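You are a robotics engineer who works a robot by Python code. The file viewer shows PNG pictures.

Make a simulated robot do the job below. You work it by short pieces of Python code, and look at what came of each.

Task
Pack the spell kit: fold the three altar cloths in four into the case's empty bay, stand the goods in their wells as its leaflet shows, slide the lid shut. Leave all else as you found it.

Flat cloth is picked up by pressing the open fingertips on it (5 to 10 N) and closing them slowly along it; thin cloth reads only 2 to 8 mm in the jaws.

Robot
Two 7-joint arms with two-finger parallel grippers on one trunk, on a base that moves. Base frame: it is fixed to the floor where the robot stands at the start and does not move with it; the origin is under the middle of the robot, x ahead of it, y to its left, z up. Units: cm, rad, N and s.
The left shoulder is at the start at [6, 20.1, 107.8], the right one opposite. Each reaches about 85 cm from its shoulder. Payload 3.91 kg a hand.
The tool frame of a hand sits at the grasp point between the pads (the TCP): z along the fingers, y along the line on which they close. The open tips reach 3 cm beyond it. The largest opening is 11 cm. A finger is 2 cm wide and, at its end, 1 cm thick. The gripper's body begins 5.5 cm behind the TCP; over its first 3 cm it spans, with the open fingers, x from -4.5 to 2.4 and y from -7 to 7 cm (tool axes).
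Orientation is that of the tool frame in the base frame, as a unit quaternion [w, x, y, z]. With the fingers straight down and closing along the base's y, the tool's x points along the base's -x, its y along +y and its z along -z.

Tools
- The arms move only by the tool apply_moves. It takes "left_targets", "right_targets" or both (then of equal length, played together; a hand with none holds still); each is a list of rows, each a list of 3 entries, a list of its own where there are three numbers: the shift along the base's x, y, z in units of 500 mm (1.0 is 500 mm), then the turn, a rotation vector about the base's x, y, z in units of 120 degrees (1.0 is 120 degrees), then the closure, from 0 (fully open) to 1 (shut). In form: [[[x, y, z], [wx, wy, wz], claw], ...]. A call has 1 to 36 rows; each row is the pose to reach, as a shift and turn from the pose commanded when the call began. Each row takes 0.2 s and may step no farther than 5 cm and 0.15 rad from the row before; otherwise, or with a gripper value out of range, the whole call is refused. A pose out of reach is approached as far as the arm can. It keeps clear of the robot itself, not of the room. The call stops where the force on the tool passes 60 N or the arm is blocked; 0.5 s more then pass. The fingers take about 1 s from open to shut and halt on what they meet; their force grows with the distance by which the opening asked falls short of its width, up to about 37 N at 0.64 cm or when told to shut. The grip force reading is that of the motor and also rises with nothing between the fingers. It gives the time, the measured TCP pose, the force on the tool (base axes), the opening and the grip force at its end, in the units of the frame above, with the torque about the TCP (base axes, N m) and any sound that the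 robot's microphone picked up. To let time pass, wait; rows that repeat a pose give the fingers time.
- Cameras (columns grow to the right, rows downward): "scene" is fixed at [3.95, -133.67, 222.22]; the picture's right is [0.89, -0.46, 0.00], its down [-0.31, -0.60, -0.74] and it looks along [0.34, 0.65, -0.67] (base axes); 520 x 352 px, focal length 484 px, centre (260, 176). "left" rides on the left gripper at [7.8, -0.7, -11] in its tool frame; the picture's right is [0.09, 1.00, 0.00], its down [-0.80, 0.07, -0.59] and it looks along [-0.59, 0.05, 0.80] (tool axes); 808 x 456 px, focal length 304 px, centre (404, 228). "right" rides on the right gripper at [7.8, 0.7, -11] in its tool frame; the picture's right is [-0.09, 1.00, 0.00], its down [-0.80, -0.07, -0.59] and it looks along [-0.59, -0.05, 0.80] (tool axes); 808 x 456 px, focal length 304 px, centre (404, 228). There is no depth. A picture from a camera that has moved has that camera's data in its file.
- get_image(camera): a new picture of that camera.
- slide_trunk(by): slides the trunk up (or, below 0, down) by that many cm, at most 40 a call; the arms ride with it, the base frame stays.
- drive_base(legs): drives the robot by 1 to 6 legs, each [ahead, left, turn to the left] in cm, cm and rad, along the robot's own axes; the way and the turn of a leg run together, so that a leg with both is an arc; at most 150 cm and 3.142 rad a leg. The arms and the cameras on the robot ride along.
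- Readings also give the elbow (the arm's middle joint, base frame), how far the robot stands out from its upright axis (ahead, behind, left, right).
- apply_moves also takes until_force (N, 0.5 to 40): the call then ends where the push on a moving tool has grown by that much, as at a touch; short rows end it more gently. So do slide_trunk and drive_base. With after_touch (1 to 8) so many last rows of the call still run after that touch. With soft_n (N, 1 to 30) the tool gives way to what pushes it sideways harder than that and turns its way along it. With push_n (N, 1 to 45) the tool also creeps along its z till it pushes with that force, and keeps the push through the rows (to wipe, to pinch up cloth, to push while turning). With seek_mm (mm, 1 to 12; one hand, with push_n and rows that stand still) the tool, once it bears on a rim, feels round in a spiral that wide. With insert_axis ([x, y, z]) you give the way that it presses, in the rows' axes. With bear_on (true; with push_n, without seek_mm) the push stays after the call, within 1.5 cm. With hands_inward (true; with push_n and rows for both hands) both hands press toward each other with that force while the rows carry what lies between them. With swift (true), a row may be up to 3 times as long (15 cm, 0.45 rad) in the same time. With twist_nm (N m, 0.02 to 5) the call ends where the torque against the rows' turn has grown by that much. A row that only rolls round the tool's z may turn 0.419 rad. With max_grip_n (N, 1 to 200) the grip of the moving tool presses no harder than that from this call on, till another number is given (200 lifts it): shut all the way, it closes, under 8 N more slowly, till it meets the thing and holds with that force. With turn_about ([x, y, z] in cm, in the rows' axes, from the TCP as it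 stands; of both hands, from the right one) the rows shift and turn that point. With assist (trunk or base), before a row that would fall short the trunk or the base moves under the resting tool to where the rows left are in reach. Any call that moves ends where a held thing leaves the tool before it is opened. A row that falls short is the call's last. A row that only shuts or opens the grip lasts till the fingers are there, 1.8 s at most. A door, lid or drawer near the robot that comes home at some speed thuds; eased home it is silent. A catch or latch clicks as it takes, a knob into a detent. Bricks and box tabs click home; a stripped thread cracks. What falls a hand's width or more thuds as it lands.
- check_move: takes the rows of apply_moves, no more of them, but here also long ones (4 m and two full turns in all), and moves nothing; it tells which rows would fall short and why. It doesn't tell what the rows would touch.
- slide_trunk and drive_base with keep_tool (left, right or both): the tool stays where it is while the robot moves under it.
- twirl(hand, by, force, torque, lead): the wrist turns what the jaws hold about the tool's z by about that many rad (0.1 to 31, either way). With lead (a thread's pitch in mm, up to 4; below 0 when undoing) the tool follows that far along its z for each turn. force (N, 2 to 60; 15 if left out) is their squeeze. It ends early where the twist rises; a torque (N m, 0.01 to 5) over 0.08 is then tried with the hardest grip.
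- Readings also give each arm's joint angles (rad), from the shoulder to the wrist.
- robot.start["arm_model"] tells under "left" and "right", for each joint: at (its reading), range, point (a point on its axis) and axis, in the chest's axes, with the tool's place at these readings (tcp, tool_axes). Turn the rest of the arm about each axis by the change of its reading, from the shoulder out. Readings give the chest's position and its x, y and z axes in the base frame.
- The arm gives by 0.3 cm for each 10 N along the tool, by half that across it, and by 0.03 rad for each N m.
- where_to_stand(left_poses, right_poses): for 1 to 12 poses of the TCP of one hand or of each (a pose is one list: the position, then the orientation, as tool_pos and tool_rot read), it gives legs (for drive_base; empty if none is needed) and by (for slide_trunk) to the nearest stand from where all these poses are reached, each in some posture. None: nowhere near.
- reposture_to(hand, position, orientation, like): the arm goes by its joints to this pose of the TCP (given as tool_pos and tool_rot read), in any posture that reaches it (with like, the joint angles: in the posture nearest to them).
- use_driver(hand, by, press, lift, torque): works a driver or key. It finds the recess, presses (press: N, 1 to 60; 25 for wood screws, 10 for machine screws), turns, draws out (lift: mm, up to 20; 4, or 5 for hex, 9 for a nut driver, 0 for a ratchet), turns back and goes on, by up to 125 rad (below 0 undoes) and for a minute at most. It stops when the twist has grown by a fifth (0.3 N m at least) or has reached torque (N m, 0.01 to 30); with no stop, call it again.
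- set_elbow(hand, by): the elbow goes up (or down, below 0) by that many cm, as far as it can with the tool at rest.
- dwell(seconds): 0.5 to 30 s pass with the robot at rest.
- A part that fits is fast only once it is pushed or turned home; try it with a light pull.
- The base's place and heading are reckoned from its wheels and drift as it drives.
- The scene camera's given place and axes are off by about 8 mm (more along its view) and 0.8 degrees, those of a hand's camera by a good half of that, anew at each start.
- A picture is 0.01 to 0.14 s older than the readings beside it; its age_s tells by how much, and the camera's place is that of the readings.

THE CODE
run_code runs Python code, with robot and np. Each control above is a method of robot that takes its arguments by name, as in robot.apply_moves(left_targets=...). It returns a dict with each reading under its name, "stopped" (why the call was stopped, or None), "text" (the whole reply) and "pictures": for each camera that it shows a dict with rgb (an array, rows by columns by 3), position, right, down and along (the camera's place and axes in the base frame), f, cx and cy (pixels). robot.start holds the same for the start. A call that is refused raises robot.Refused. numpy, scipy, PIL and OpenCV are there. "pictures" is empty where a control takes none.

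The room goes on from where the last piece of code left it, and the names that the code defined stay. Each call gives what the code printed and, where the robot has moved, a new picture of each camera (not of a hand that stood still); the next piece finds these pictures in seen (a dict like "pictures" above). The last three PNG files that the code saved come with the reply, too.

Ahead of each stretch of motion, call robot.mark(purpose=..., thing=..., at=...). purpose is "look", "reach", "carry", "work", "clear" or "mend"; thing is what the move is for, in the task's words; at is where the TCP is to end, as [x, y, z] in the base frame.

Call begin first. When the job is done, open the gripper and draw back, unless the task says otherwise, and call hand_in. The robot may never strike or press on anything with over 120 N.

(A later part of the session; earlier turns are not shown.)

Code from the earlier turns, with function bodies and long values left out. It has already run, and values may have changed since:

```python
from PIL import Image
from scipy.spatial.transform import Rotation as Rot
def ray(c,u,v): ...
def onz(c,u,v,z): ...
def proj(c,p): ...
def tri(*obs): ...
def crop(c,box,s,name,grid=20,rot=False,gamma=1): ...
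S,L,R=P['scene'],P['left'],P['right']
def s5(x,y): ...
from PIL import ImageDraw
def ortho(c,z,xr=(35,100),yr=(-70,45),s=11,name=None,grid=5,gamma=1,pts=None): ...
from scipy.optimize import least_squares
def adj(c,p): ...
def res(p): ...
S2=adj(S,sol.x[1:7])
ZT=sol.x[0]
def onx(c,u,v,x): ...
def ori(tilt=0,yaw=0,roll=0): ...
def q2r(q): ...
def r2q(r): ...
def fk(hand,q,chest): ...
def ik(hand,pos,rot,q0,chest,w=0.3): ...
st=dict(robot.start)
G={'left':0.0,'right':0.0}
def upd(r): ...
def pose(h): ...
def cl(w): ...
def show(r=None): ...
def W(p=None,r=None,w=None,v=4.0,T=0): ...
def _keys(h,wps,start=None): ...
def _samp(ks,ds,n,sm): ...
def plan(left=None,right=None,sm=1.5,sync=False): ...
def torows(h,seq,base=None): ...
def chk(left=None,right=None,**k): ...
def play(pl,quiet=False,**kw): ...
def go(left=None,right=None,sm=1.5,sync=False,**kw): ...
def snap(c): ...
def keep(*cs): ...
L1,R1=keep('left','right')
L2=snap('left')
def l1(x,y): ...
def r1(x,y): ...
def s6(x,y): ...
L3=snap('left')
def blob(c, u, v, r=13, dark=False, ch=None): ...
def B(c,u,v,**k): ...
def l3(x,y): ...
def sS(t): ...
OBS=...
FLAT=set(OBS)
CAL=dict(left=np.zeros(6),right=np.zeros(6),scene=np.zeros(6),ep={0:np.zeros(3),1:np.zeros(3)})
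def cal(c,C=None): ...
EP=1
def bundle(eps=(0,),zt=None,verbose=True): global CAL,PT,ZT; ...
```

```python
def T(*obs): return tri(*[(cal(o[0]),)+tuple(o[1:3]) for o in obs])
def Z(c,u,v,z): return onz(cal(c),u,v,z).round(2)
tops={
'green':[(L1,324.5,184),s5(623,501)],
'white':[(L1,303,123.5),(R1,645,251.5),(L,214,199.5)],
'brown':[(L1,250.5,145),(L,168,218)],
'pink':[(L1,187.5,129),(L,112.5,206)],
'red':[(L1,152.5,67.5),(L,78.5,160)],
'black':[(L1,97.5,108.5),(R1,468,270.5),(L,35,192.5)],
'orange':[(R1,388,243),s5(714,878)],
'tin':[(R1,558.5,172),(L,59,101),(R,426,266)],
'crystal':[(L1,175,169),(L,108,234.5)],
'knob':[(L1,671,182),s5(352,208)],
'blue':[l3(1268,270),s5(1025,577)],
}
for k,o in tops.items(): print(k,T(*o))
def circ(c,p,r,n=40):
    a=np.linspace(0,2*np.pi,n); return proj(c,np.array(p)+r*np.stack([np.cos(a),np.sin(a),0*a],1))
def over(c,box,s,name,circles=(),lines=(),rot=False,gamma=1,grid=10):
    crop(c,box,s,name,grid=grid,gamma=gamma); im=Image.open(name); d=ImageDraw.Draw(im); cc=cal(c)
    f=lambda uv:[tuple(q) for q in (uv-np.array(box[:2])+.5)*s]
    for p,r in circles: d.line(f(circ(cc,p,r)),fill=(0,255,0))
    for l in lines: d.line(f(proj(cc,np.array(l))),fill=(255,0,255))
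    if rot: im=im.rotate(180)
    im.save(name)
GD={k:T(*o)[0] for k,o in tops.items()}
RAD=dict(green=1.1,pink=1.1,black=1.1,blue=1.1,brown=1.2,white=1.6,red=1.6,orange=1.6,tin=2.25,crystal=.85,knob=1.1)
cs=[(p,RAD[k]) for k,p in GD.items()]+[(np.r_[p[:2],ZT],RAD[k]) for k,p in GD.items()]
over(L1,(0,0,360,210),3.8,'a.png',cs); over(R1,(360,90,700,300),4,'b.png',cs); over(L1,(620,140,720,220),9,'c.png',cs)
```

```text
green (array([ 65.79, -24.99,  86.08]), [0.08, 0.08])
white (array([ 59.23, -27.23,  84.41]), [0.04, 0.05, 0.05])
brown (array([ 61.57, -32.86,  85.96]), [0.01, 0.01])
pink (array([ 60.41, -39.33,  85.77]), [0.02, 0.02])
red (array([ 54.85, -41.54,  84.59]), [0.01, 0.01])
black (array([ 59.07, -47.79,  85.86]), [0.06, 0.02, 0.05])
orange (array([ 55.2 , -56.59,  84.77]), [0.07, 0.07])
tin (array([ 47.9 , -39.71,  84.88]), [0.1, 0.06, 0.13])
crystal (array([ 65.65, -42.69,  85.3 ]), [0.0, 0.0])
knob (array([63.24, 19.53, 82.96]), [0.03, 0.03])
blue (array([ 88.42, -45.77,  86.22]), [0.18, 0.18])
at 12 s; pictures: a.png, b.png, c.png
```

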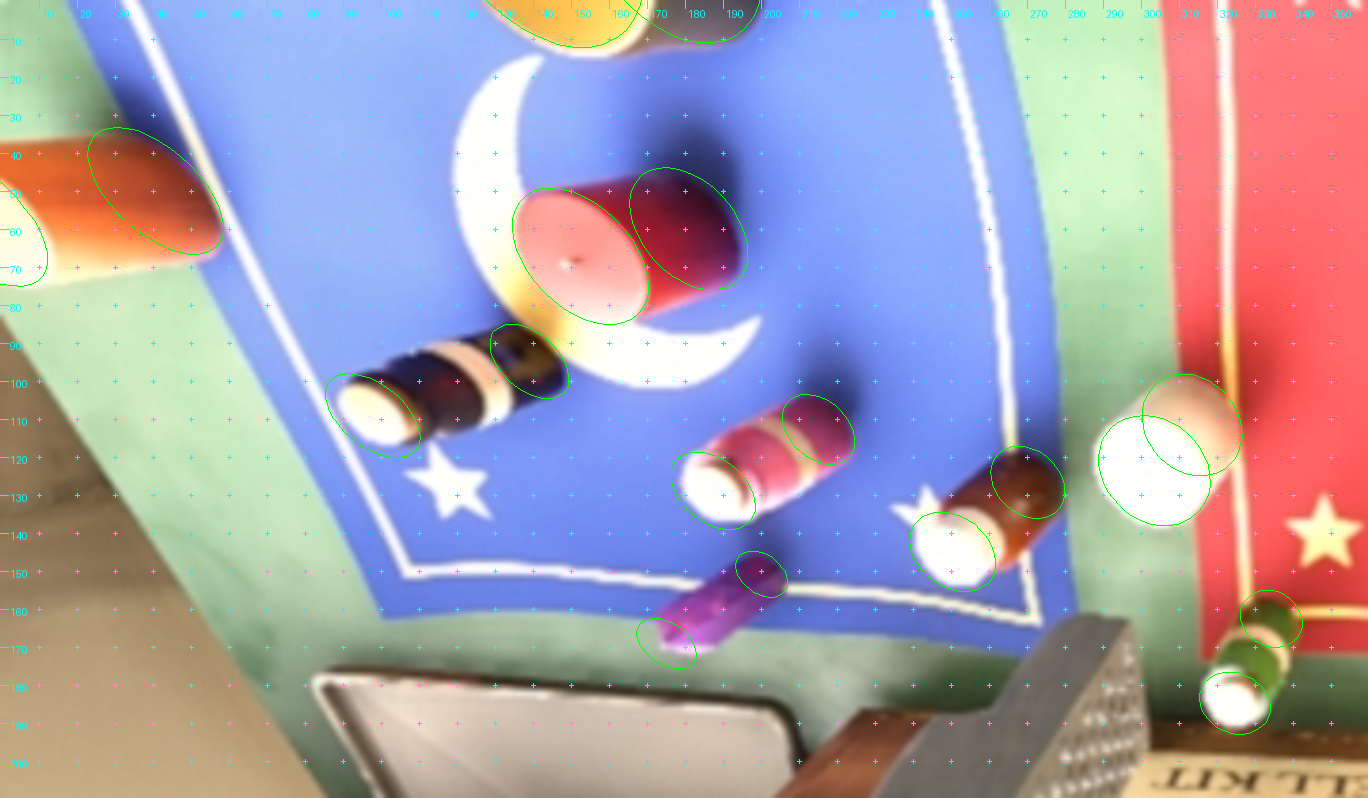

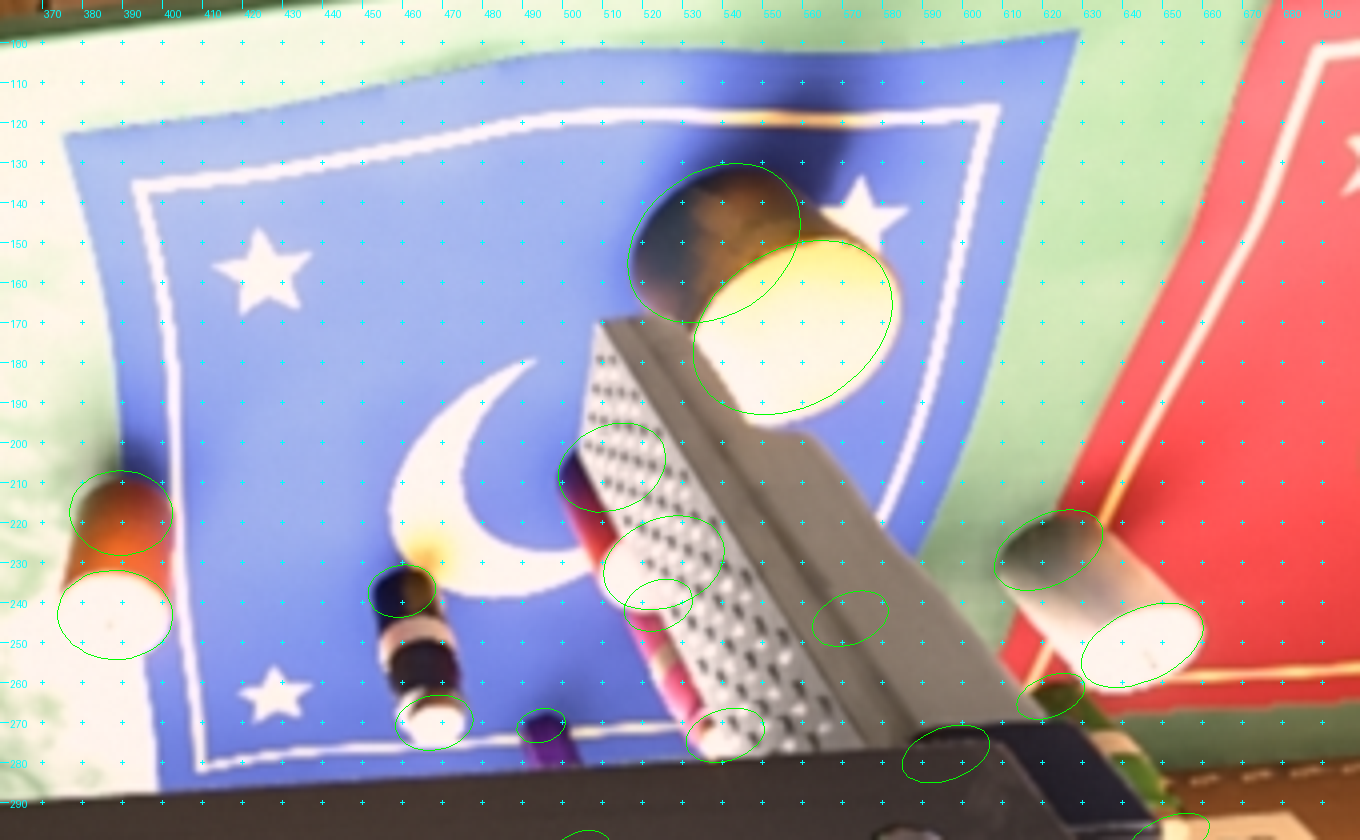

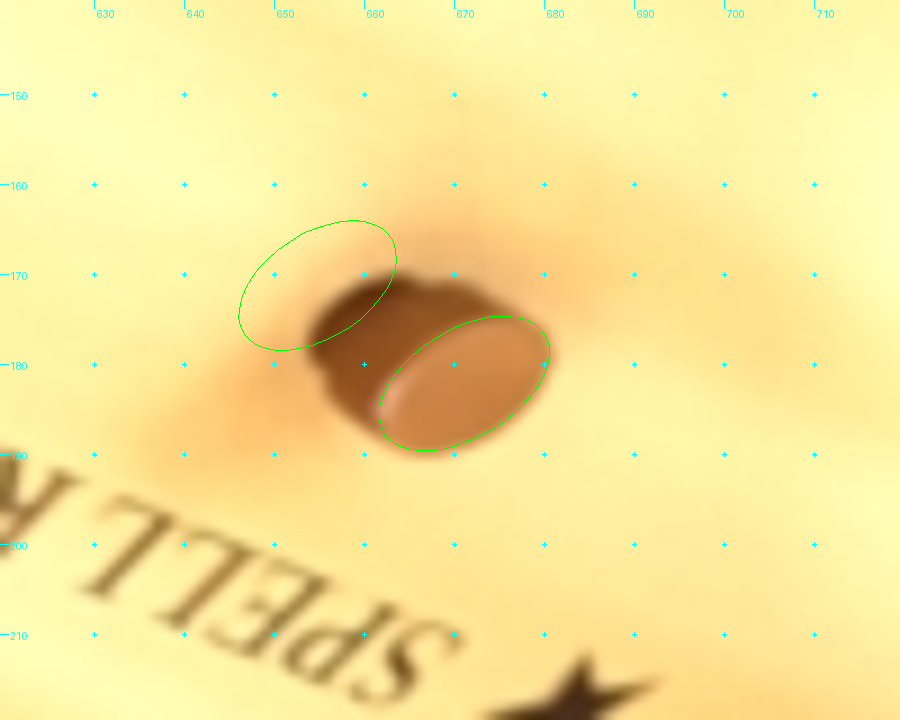

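```python
def toolpts(c,h,pos,rot,pts): return pos+rot.apply(pts)
def finger_lines(pos,rot,w):
    ls=[]
    for s in(1,-1):
        y=s*w/2; ls.append(pos+rot.apply([[1,y,-2],[1,y,3],[-1,y,3],[-1,y,-2]])); ls.append(pos+rot.apply([[1,y,3],[1,y+s,3],[1,y+s,0]]))
    return ls
over(L3,(240,140,580,290),4,'a.png',lines=finger_lines(*pose('left'),st['left_width']))
Rn=snap('right'); Rn['ep']=1
over(Rn,(220,140,600,300),3.6,'b.png',lines=finger_lines(*pose('right'),st['right_width']))
Sn=snap('scene')
ls=[]
for h in('left','right'):
    p,r,pts=fk(h,st[h+'_joint angles'],np.array(st['chest position'])); ls.append(np.vstack([pts[[1,3,5]],p]))
    c=cal(Sn)
    for q,rr in((pts[5],4),(pts[6],4),(pts[4],4)):
        a=np.linspace(0,6.3,30); ls.append(q+rr*(np.outer(np.cos(a),c['right'])+np.outer(np.sin(a),c['down'])))
over(Sn,(100,50,290,300),5,'c.png',lines=ls,gamma=.7,grid=0)
```

```text
at 12 s; pictures: a.png, b.png, c.png
```

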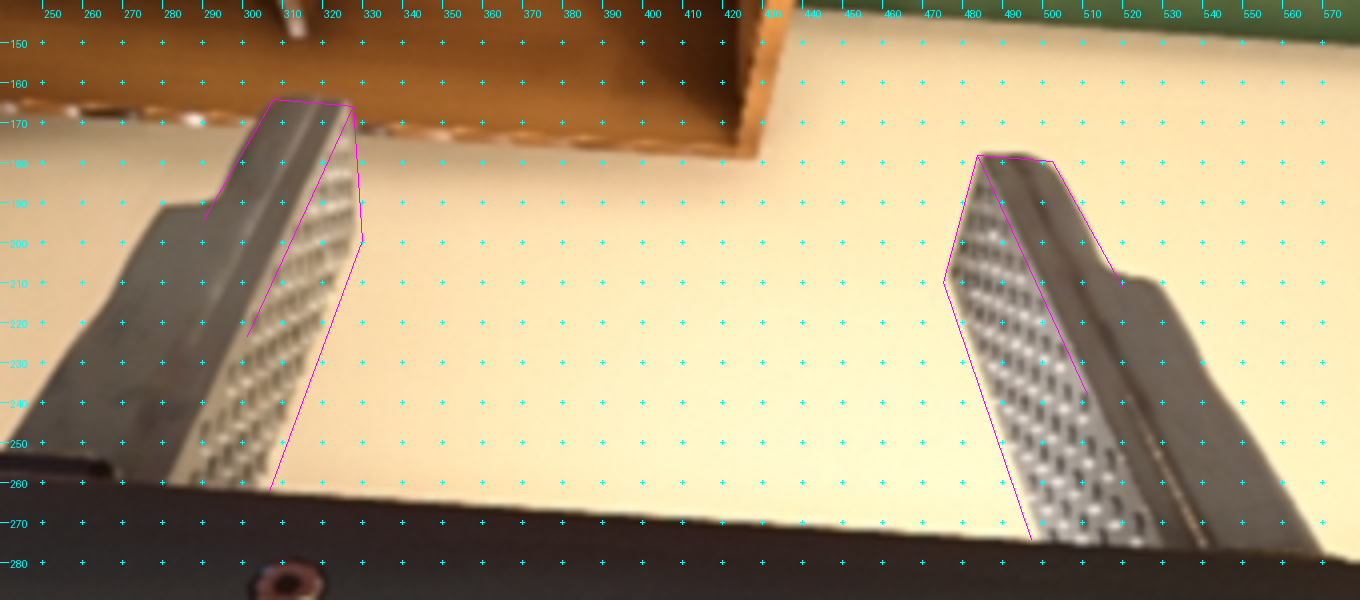

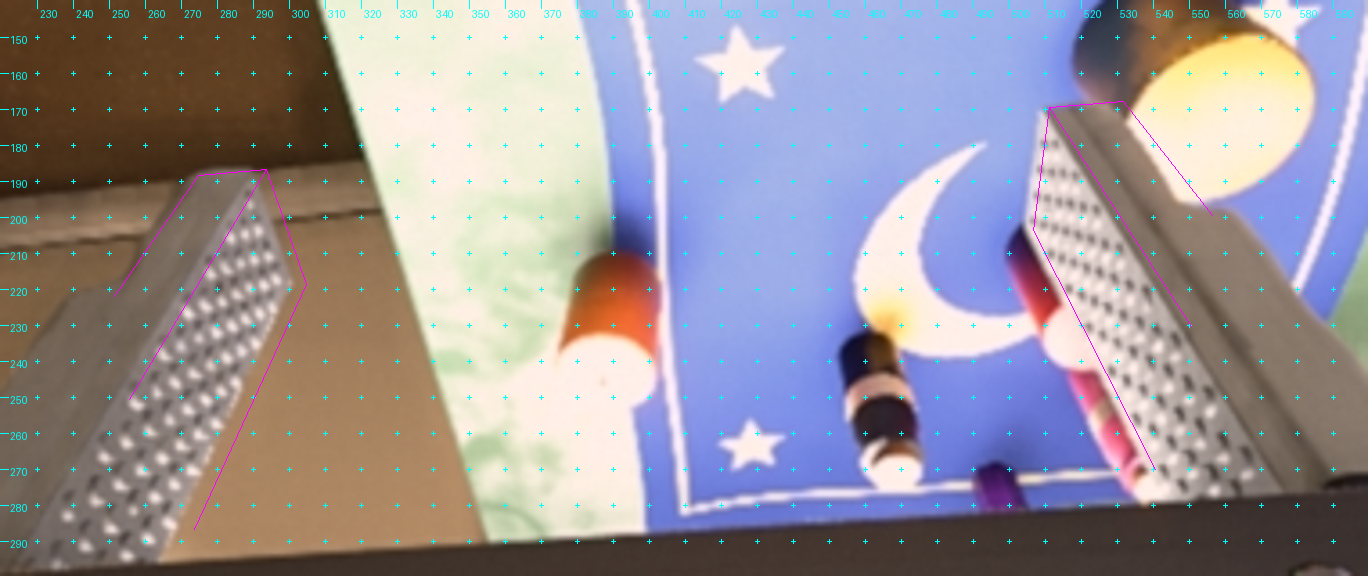

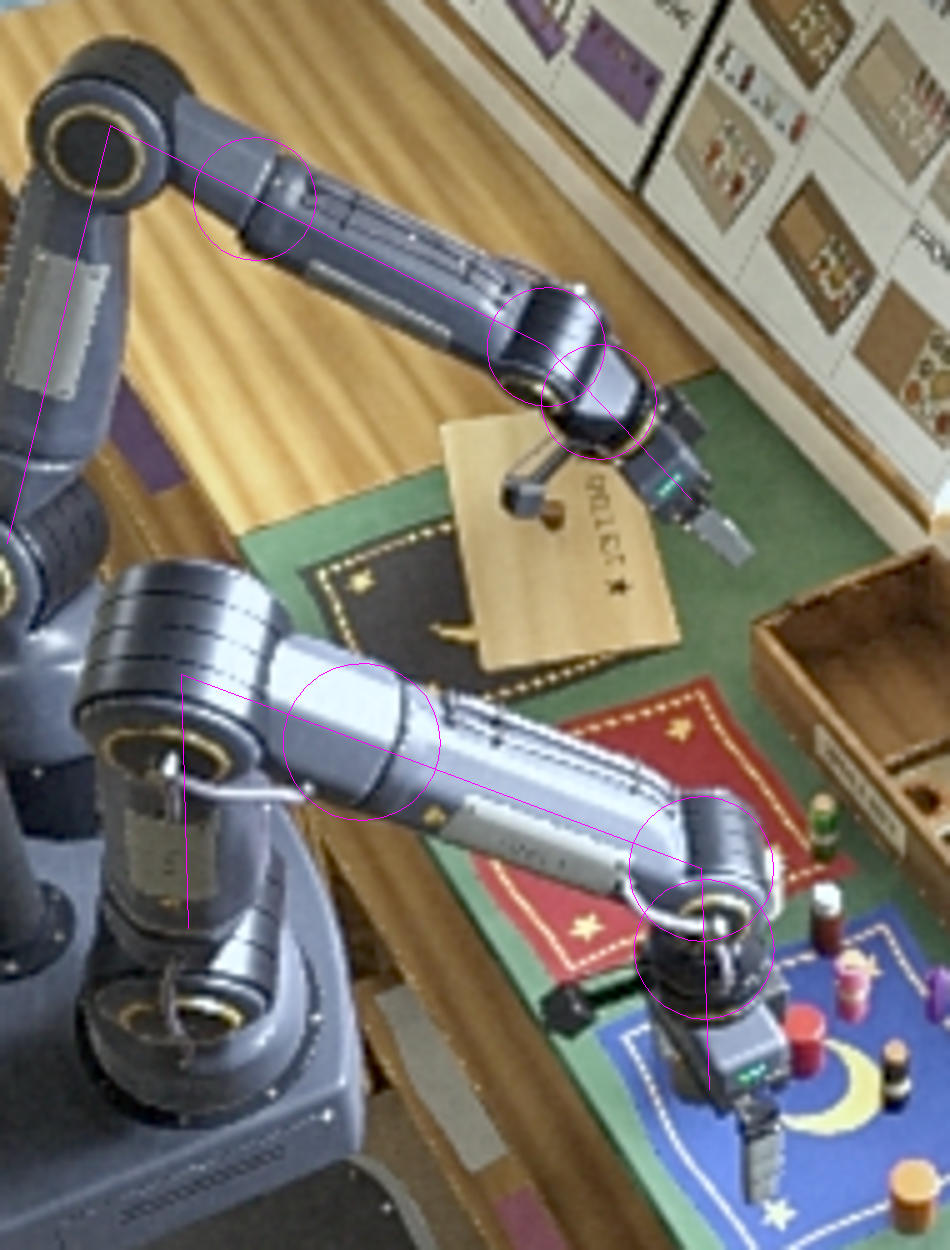

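```python
FING=[]
def addfing(c,h,items,w):
    p,r=pose(h)
    for (x,s),uv in items: FING.append((c,p+r.apply([x,s*w/2,3]),np.array(uv,float)))
addfing(L3,'left',[((1,-1),(327.3,165.3)),((-1,-1),(329,199)),((1,1),(484.5,178.5)),((-1,1),(477,210))],st['left_width'])
addfing(Rn,'right',[((1,-1),(290.5,187.5)),((-1,-1),(300,219)),((1,1),(509,170)),((-1,1),(504.5,202))],st['right_width'])
def bundle(eps=(0,),zt=None,verbose=True):
    global CAL,PT,ZT
    names=list(OBS); n0=19+3*len(eps)
    def un(p):
        C=dict(left=p[1:7],right=p[7:13],scene=p[13:19],ep={e:p[19+3*i:22+3*i] for i,e in enumerate(eps)}); return C
    def f(p,lab=None):
        C=un(p); cache={}; r=[]
        def cc(c):
            if id(c) not in cache: cache[id(c)]=cal(c,C)
            return cache[id(c)]
        for i,nm in enumerate(names):
            q=p[n0+3*i:n0+3*i+3]
            for o in OBS[nm]:
                c=o[0]
                e=(proj(cc(c),q)-o[1:3]); r+=list(e/(o[3] if len(o)>3 else 0.6))
                if lab is not None and np.abs(e).max()>1.3: lab.append((nm,c['cam'],c['t'],e.round(1)))
            if nm in FLAT: r.append((q[2]-p[0])/0.08)
        for c,q,uv in FING: r+=list((proj(cc(c),q)-uv)/1.5)
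        if zt: r.append((p[0]-zt)/0.07)
        for k in(1,7): r+=list(p[k:k+3]/0.3)+list(p[k+3:k+6]/0.006)
        r+=list(p[13:16]/0.8)+list(p[16:19]/0.014)
        for i in range(len(eps)): r+=list(p[19+3*i:22+3*i]/[0.5,0.5,0.01])
        return np.array(r)
    p0=np.r_[ZT,CAL['left'],CAL['right'],CAL['scene'],np.zeros(3*len(eps)),np.concatenate([tri(*[(cal(o[0]),)+tuple(o[1:3]) for o in OBS[n]])[0] for n in names])]
    s=least_squares(f,p0,loss='soft_l1',f_scale=1.5,x_scale='jac'); CAL=un(s.x); ZT=s.x[0]
    PT={n:s.x[n0+3*i:n0+3*i+3] for i,n in enumerate(names)}
    lab=[]; f(s.x,lab)
    if verbose:
        sd=np.sqrt(np.diag(np.linalg.pinv(s.jac.T@s.jac)))
        print('ZT',ZT.round(2),'rms',np.sqrt((s.fun**2).mean()).round(2)); print({k:(np.round(v,4) if k!='ep' else v) for k,v in CAL.items()}); print('sd',sd[:13].round(4)); print(lab)
bundle()
GD={k:T(*o)[0] for k,o in tops.items()}; print(GD)
def tcp(tip,r): return np.array(tip,float)-3*r.apply([0,0,1])
RL=ori(15,-16.2); RW=ori(0,0)
wh=GD['white']
lw=[W(tcp([63.4,19.8,87.5],RL),RL,5)]
rw=[W([50,-40,98],None,8),W(tcp([wh[0],wh[1],88.5],RW),RW,6)]
chk(left=lw,right=rw)
robot.mark(purpose='reach',thing='the lid (left hand) and the white candle (right hand), which lie on the cloths',at=list(tcp([63.4,19.8,87.5],RL)))
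go(left=lw,right=rw)
L4=snap('left');R4=snap('right')
over(L4,(250,40,560,290),3,'a.png',[(np.r_[63.4,19.8,82.6],1.1)]); over(R4,(250,40,560,290),3,'b.png',[(GD[k],RAD[k]) for k in GD])
```

```text
ZT 79.79 rms 0.44
{'left': array([-0.1478,  0.0452, -0.3035, -0.0034,  0.0012, -0.0004]), 'right': array([ 0.209 , -0.4292,  0.1327, -0.0029,  0.0014, -0.0007]), 'scene': array([-0.1507, -0.584 ,  0.451 , -0.0193,  0.0158,  0.0101]), 'ep': {0: array([ 0.04668508, -0.07618578,  0.00028767])}}
sd [0.1202 0.052  0.067  0.0661 0.0031 0.0017 0.0014 0.0526 0.0715 0.088
 0.003  0.0019 0.0015]
[]
{'green': array([ 65.82, -24.95,  86.12]), 'white': array([ 59.26, -27.18,  84.44]), 'brown': array([ 61.6 , -32.8 ,  85.96]), 'pink': array([ 60.45, -39.26,  85.77]), 'red': array([ 54.9 , -41.46,  84.59]), 'black': array([ 59.09, -47.68,  85.87]), 'orange': array([ 55.27, -56.45,  84.74]), 'tin': array([ 47.95, -39.61,  84.88]), 'crystal': array([ 65.68, -42.61,  85.3 ]), 'knob': array([63.29, 19.51, 83.  ]), 'blue': array([ 88.45, -45.68,  86.24])}
10 rows: every row is in reach
t 15.0 stopped: None
  left [62.66 20.05 90.36] z [ 0.25 -0.07 -0.97] y [0.28 0.96 0.  ] F [0.4, -0.4, 0.4] w 5.12 gf 0.1 q [ 0.34  0.6   0.05  1.71 -0.42  0.55 -0.3 ] elb [34.9, 22.8, 132.0]
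  right [ 59.16 -27.15  91.6 ] z [ 0.  0. -1.] y [0. 1. 0.] F [-0.3, 0.0, 0.0] w 6.11 gf 0.1 q [-0.11  0.71  0.07  1.72 -0.53  0.85  0.55] elb [38.9, -39.4, 132.8]
  > left joints allow a turn about the tool's z of: [3.142, -4.363]
  > right joints allow a turn about the tool's z of: [3.665, -4.014]
  > robot x, y, heading: [11.27, -13.14, 0.006]
  > chest position: [11.25, -12.71, 107.78]
  > stops so far: 1
at 15 s; pictures: scene, right, left, a.png, b.png
```

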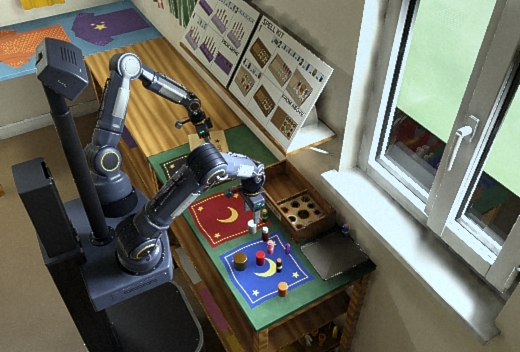

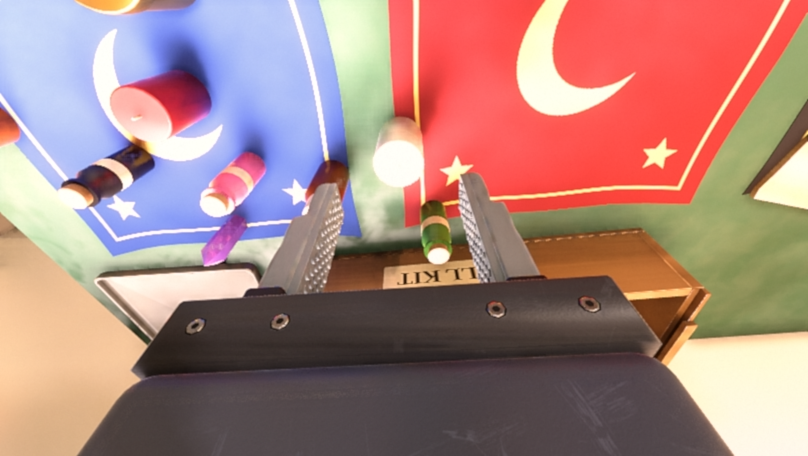

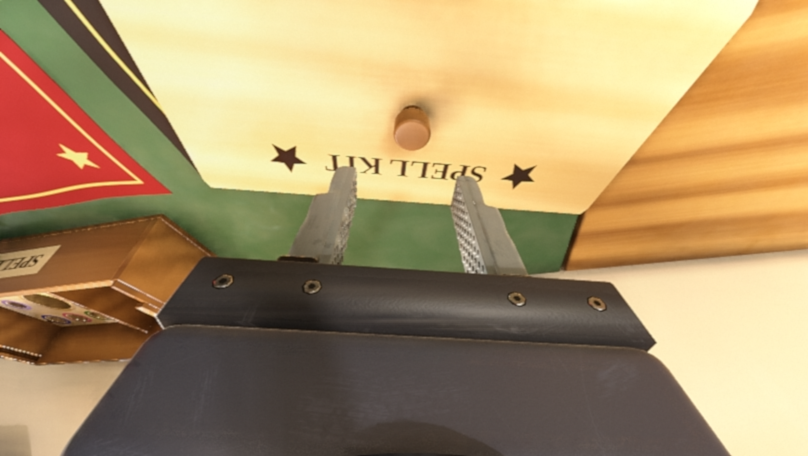

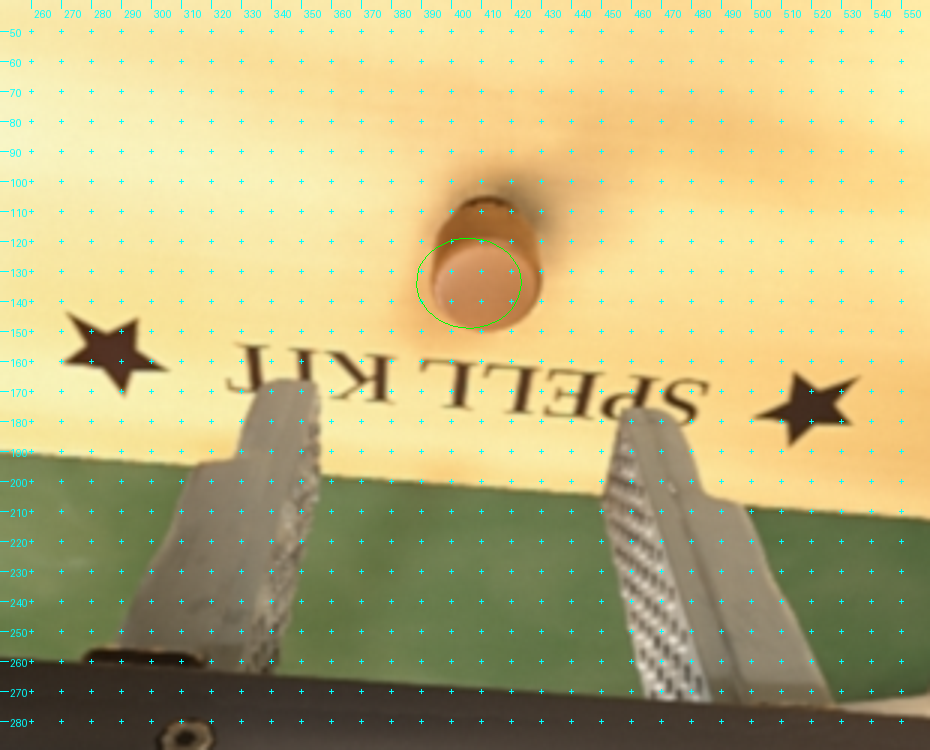

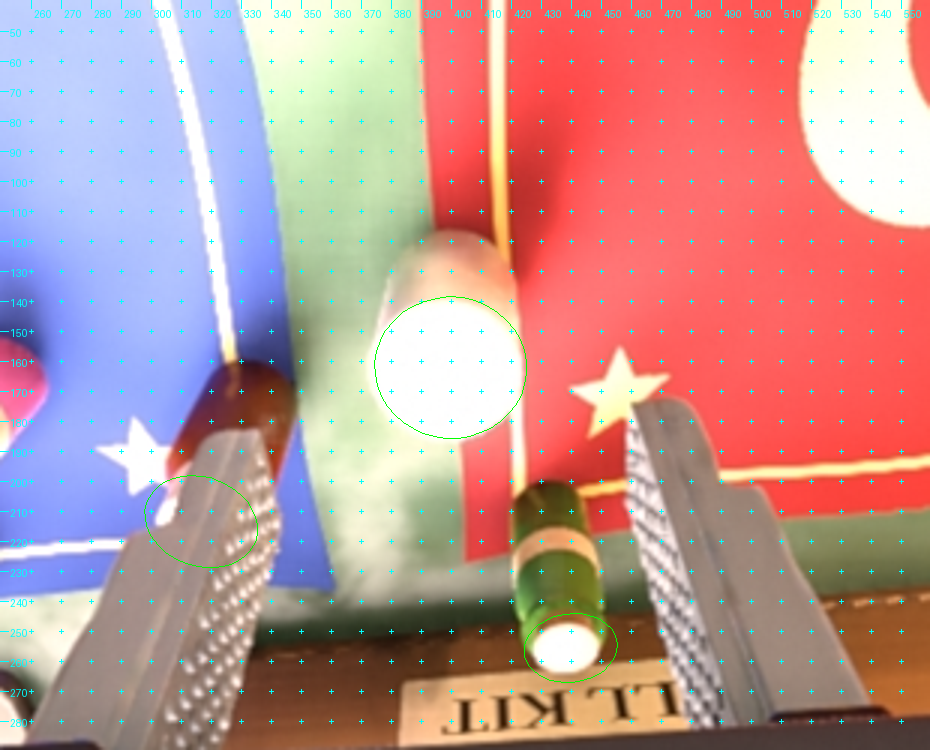

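```python
kn=T((L4,412,135.7),(L1,671,182)); print(kn); kn=kn[0]
print('lid stars',T(B(L4,287,157,r=20,dark=True),B(L1,586,180,dark=True)),T(B(L4,518,175,r=20,dark=True),B(L1,682,219,dark=True),B(L3,760,58,dark=True,r=18)))
tops['green']=[(L1,324.5,184),(R4,438,255.5)]; GD['green']=T(*tops['green'])[0]; print(GD['green'])
def grip(n=2,**hw):
    # rows that only shut/open
    pl={h:[pose(h)+(cl(w),)]*n for h,w in hw.items() if h in('left','right')}
    return play(pl,**{k:v for k,v in hw.items() if k not in('left','right')})
```

```text
(array([63.6 , 20.14, 82.42]), [0.07, 0.07])
lid stars (array([65.18, 10.07, 80.42]), [0.0, 0.0]) (array([70.39, 27.8 , 80.4 ]), [0.03, 0.02, 0.06])
[ 65.84 -25.03  85.98]
at 15 s; pictures: none, as the robot has not moved
```

```python
RL=ori(15,-16.4)
def gtip(xy,ztip,zc,r):
    # TCP so that the finger's centre line passes through xy at height zc, with the tip at ztip
    z=r.apply([0,0,1]); tip=np.r_[xy[:2],zc]+z*(ztip-zc)/z[2]; return tip-3*z
pl_=gtip(kn,80.95,81.8,RL); pr_=gtip(GD['white'],81.7,83,RW)
robot.mark(purpose='reach',thing='the lid (left hand) and the white candle (right hand)',at=list(pl_))
go(left=[W(pl_,RL,3.8,v=2.5)],right=[W(pr_,RW,4.6,v=2.5)],quiet=True)
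r=grip(left=0,right=0,max_grip_n=20,n=1)
```

```text
t 18.0 stopped: None
  left [63.09 20.24 83.86] z [ 0.24 -0.07 -0.97] y [ 0.29  0.96 -0.  ] F [0.3, 0.3, 0.4] w 2.33 gf 18.0 q [ 0.36  0.75  0.02  1.68 -0.44  0.42 -0.3 ] elb [38.6, 23.5, 128.3]
  right [ 59.24 -27.15  84.68] z [ 0.  0. -1.] y [0. 1. 0.] F [0.0, 0.1, -0.2] w 3.1 gf 18.2 q [-0.1   0.86  0.01  1.72 -0.58  0.68  0.58] elb [42.5, -38.1, 129.4]
  > left joints allow a turn about the tool's z of: [3.142, -4.538]
  > right joints allow a turn about the tool's z of: [3.665, -4.014]
  > robot x, y, heading: [11.27, -13.14, 0.006]
  > chest position: [11.28, -12.71, 107.78]
  > stops so far: 1
at 18 s; pictures: scene, right, left
```

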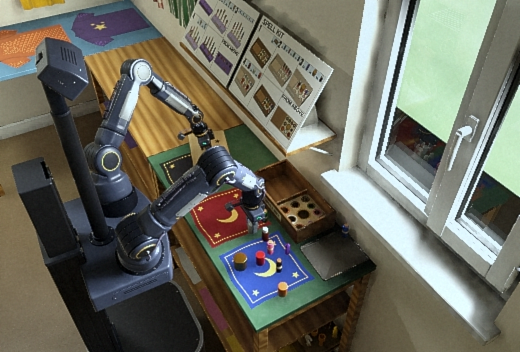

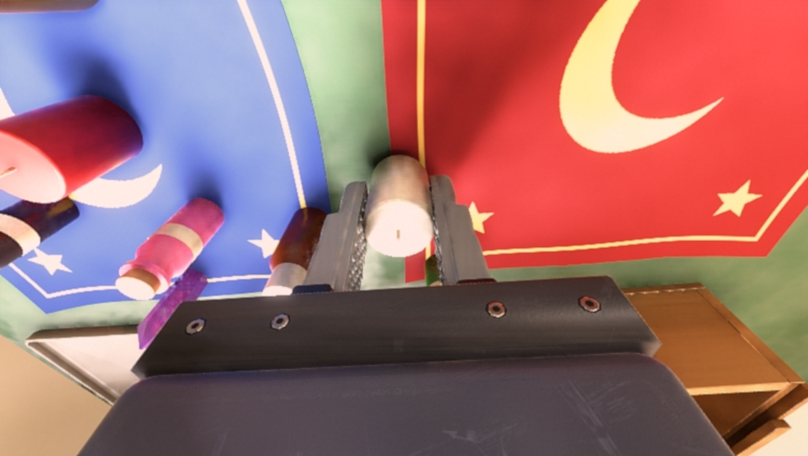

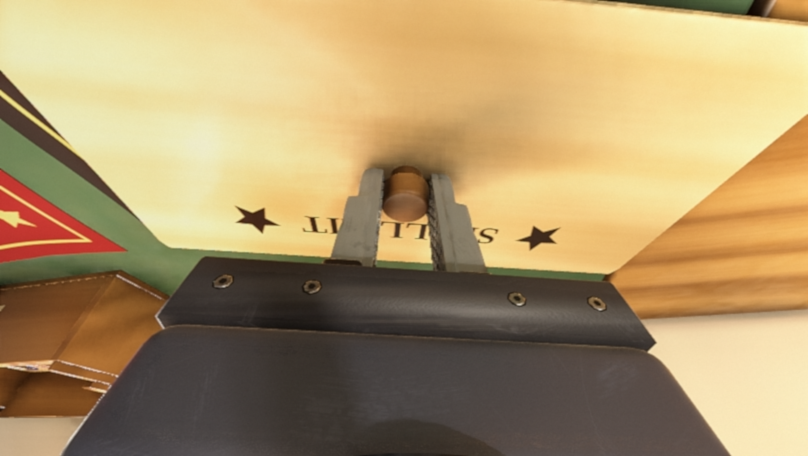

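```python
print('tray fr',T((L1,82,177.5),(R4,95,279),(L,35,235.5)),'fl',T((L1,206,187),(R4,257,266)))
print('back',Z(S,*s5(1165,735)[1:],80.6), Z(S,*s5(995,590)[1:],80.6))
RL2=ori(15,1.7)
dl=pose('left')[0]-np.r_[kn[:2],0]
d2=Rot.from_euler('z',18.1,degrees=True).apply(dl)
pL=np.r_[77,19.5,0]+d2; p0L=pose('left')[0]; p0R=pose('right')[0]
pR=np.array([75.2,-54,p0R[2]])
lw=[W(p0L+[0,0,2.5],v=1.5),W(pL+[0,0,2.5],RL2,v=2),W(pL+[0,0,.7],v=1.5)]
rw=[W(p0R+[0,0,7.5],v=3),W([64,-42,92.5]),W(pR+[0,0,6]),W(pR+[0,0,1.0],v=2.5)]
chk(left=lw,right=rw)
```

```text
tray fr (array([ 70.36, -58.65,  81.2 ]), [0.08, 0.06, 0.09]) fl (array([ 70.96, -42.93,  80.2 ]), [0.19, 0.19])
back [ 91.76 -59.28  80.6 ] [ 88.94 -42.16  80.6 ]
15 rows: every row is in reach
at 18 s; pictures: scene
```

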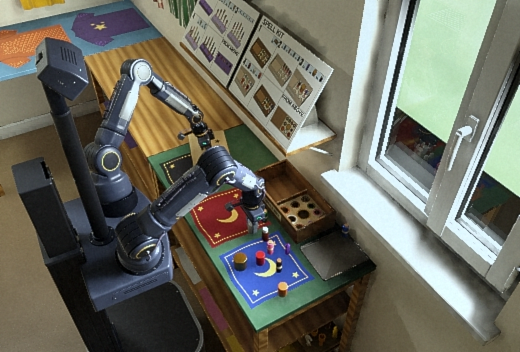

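```python
robot.mark(purpose='carry',thing='the lid to the back of the table and the white candle to the tray, off the cloths',at=list(pL))
go(left=lw,right=rw)
```

```text
t 22.1 stopped: None
  left [76.49 19.38 84.57] z [ 0.26  0.01 -0.97] y [-0.03  1.    0.  ] F [0.4, -0.7, -2.4] w 2.33 gf 17.9 q [ 0.18  1.02 -0.07  1.12 -0.34  0.69 -0.  ] elb [45.3, 18.4, 122.6]
  right [ 75.26 -53.94  85.71] z [-0.  0. -1.] y [0. 1. 0.] F [0.1, 0.0, -0.2] w 3.1 gf 18.3 q [ 0.36  1.16  0.08  0.65 -0.43  1.24 -0.21] elb [46.1, -47.8, 116.6]
  > left joints allow a turn about the tool's z of: [3.316, -3.665]
  > right joints allow a turn about the tool's z of: [3.316, -2.793]
  > robot x, y, heading: [11.27, -13.14, 0.006]
  > chest position: [11.36, -12.78, 107.73]
  > stops so far: 1
at 22 s; pictures: scene, right, left
```

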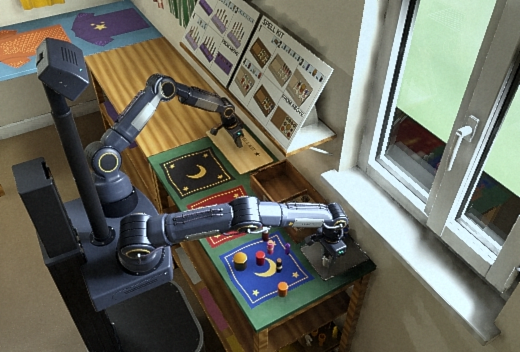

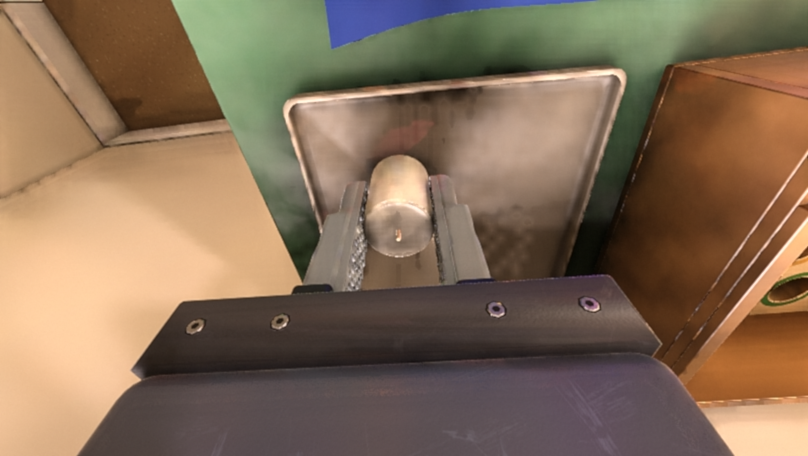

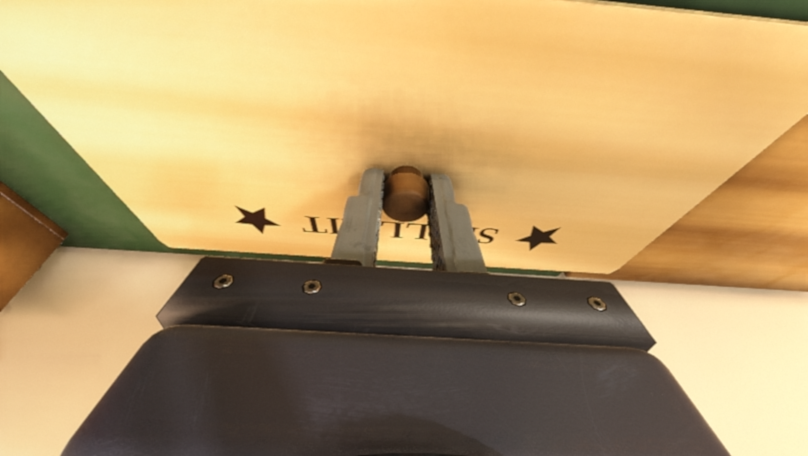

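```python
def down(h,d,f=2.0,step=0.3,quiet=False,dirn=(0,0,-1),**kw):
    p,r=pose(h); n=int(np.ceil(d/step))
    return play({h:[(p+np.array(dirn)*d*(i+1)/n,r,G[h]) for i in range(n)]},until_force=f,quiet=quiet,**kw)
def brief(h,r=None):
    p,R_=pose(h); print(h,'t',st['time_s'],p.round(2),'F',st[h+'_force'],'w',st[h+'_width'],'gf',st[h+'_finger_force'],'|',st['stopped'])
r=down('right',1.4,2.0,quiet=True); brief('right')
r=down('left',1.3,3.0,quiet=True); brief('left')
```

```text
right t 23.5 [ 75.24 -53.99  85.  ] F [0.1, 0.1, 0.2] w 3.1 gf 18.5 | stopped in row 5 (right hand): the force on the tool changed by as much as was asked; the commanded pose now lies on the row's line, as far along as the tool got
left t 25.1 [76.47 19.39 83.77] F [-0.3, -0.4, -0.2] w 2.33 gf 17.6 | stopped in row 5 (left hand): the force on the tool changed by as much as was asked; the commanded pose now lies on the row's line, as far along as the tool got
at 25 s; pictures: scene, right, left
```

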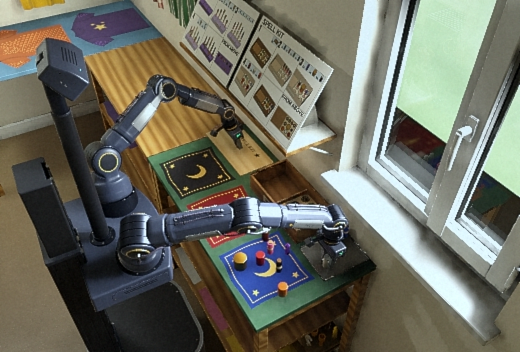

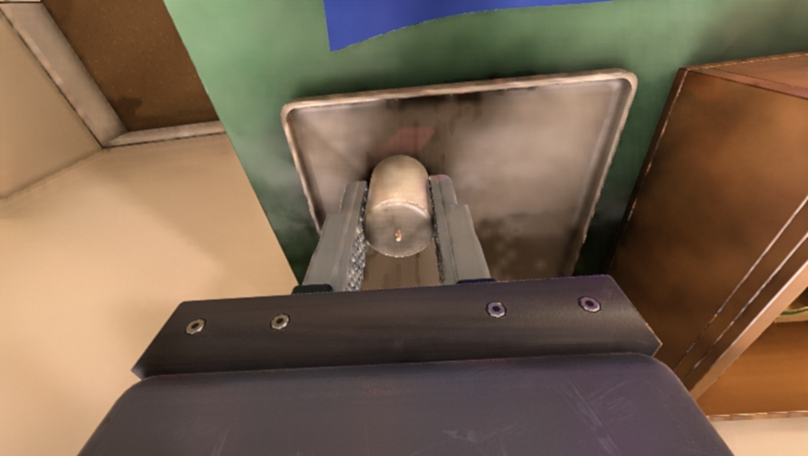

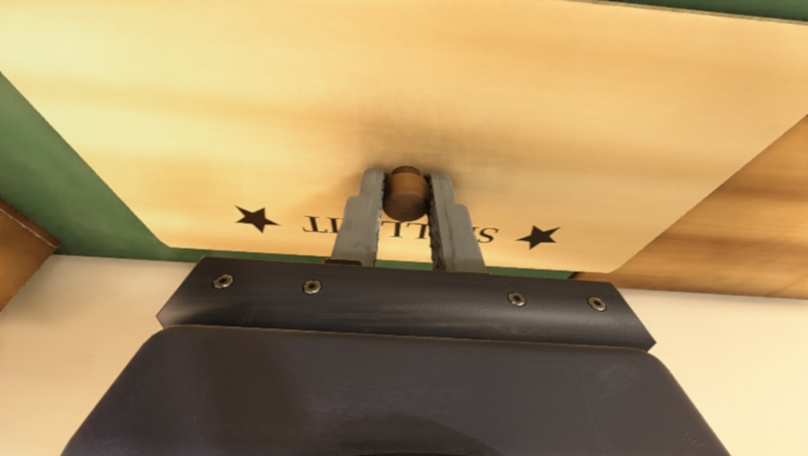

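```python
STG={'white':np.r_[pose('right')[0][:2],ZT+0.3]}
LIDK=pose('left')[0]-d2
robot.mark(purpose='clear',thing='the lid and the white candle',at=list(pose('right')[0]))
grip(left=4.2,right=4.6,n=1,quiet=True)
pl0=pose('left')[0]; pr0=pose('right')[0]; g=GD['green']
CL=ori(0,-90); CR=ori(0,90)
lw=[W(pl0+[0,0,4],v=2.5),W([53.8,21.5,94],CL,4.5)]
rw=[W(pr0+[0,0,6],v=3),W([65,-42,92.5]),W([g[0]-.5,g[1],92],None,4)]
chk(left=lw,right=rw)
robot.mark(purpose='reach',thing='the green bottle (right hand) and the black cloth (left hand)',at=[g[0],g[1],85])
go(left=lw,right=rw)
L5=snap('left');R5=snap('right');S5=snap('scene')
_=ortho(cal(L5),ZT,(36,72),(-5,32),25,'a.png',grid=2)
over(R5,(250,40,560,290),3,'b.png',[(GD[k],RAD[k]) for k in GD])
```

```text
16 rows: every row is in reach
t 29.5 stopped: None
  left [53.75 21.53 93.96] z [-0.  0. -1.] y [ 1.  0. -0.] F [-1.2, 2.1, 4.2] w 4.53 gf 0.0 q [ 0.5   0.44  0.27  1.83 -0.6   0.89 -1.45] elb [29.5, 24.3, 134.3]
  right [ 65.23 -24.98  91.97] z [ 0. -0. -1.] y [0. 1. 0.] F [0.0, -0.3, -0.3] w 4.19 gf 0.0 q [-0.14  0.85  0.06  1.44 -0.48  0.97  0.49] elb [42.1, -37.1, 130.1]
  > left joints allow a turn about the tool's z of: [1.745, -5.76]
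  > right joints allow a turn about the tool's z of: [3.491, -3.84]
  > robot x, y, heading: [11.27, -13.14, 0.006]
  > chest position: [11.26, -12.7, 107.78]
  > stops so far: 1
at 29 s; pictures: scene, right, left, a.png, b.png
```

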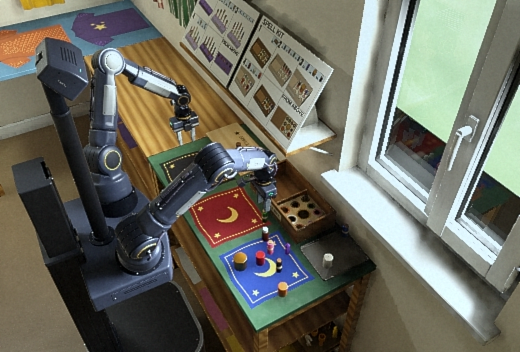

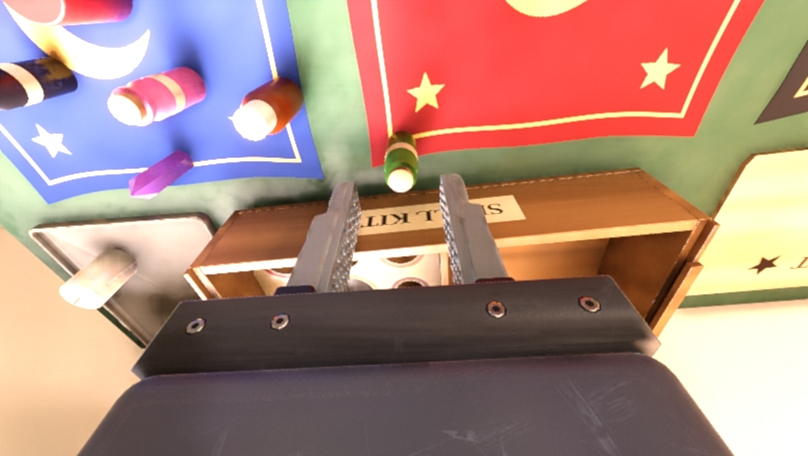

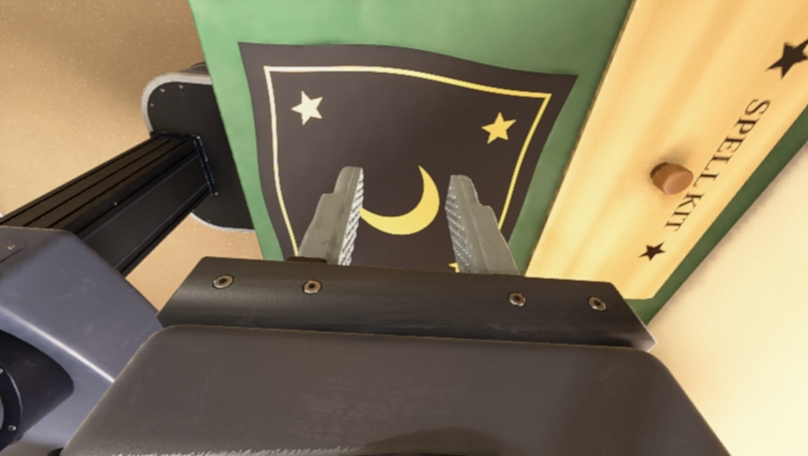

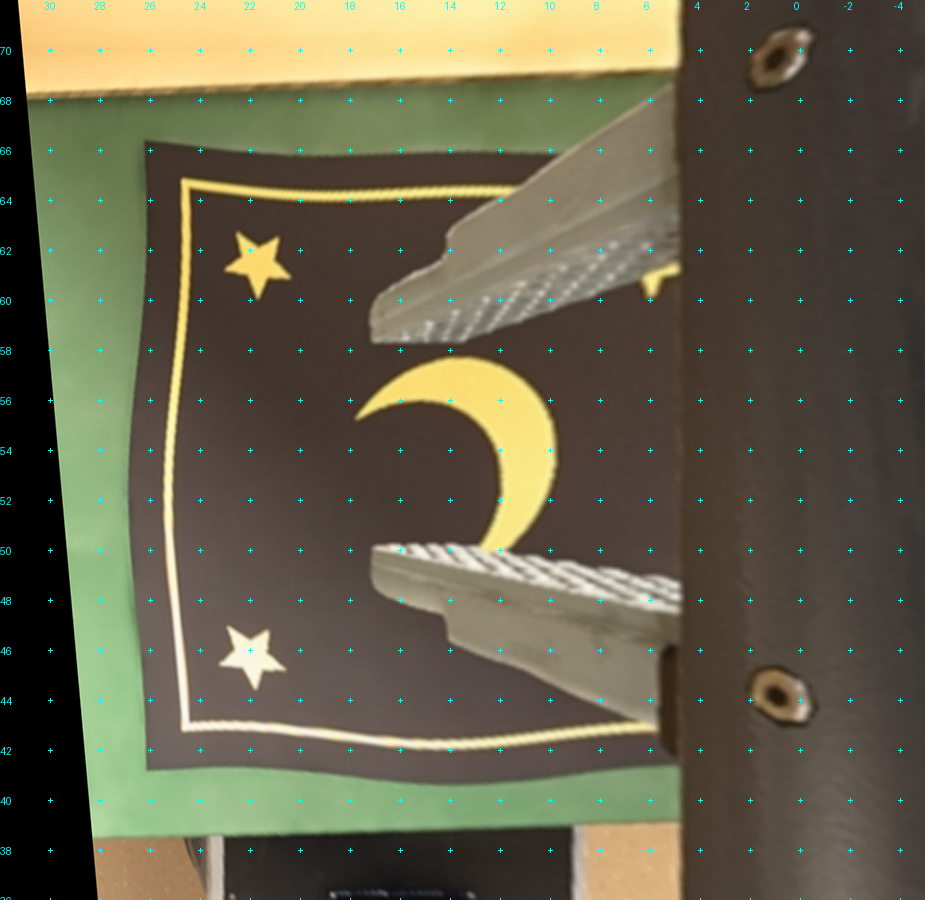

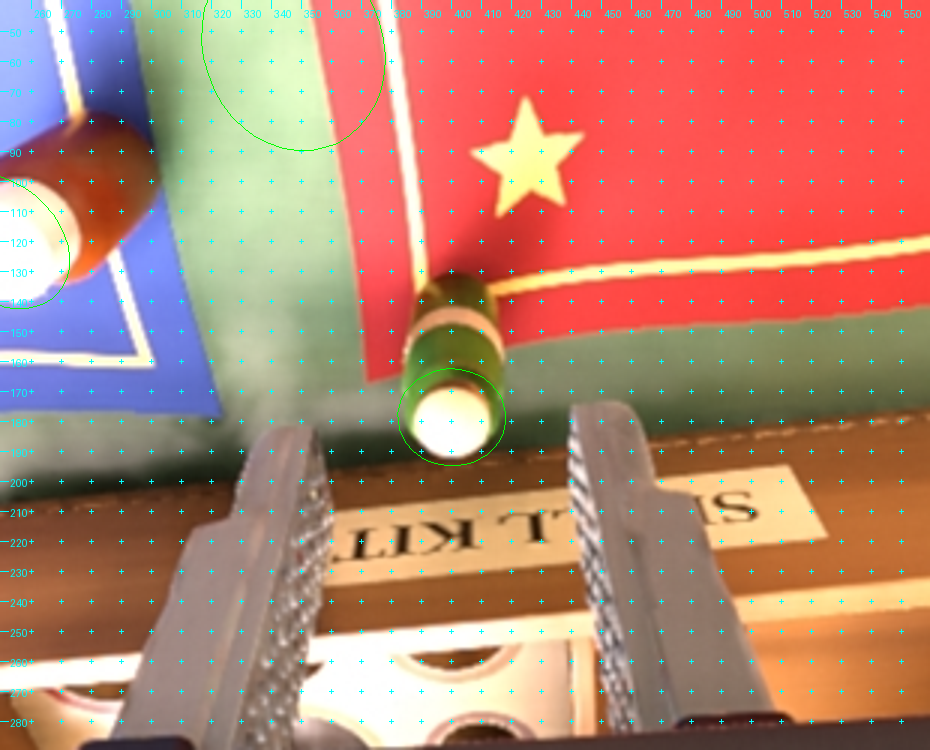

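```python
g=GD['green']; pg=np.array([g[0],g[1],85.0])
go(right=[W(pg,RW,3.8,v=2.5)],quiet=True)
grip(right=0,n=1,max_grip_n=15,quiet=True); brief('right')
assert 1.7<st['right_width']<2.5
pR=np.array([75.2,-48,85.0])
robot.mark(purpose='carry',thing='the green bottle to the tray, off the red cloth',at=list(pR))
go(right=[W(pg+[0,0,7.3],v=3),W([66,-42,92.3]),W(pR+[0,0,6]),W(pR+[0,0,.8],v=2.5)],quiet=True); brief('right')
R6=snap('right')
r=down('right',1.0,2.0,quiet=True); brief('right')
```

```text
right t 33.6 [ 65.9  -25.05  85.  ] F [-0.3, 0.1, 0.4] w 2.11 gf 13.5 | None
right t 36.9 [ 75.22 -48.1   85.74] F [-0.2, 0.0, -0.3] w 2.11 gf 13.6 | None
right t 38.1 [ 75.22 -48.09  85.4 ] F [-0.1, 0.0, -0.1] w 2.11 gf 13.8 | stopped in row 4 (right hand): the force on the tool changed by as much as was asked; the commanded pose now lies on the row's line, as far along as the tool got
at 38 s; pictures: scene, right
```

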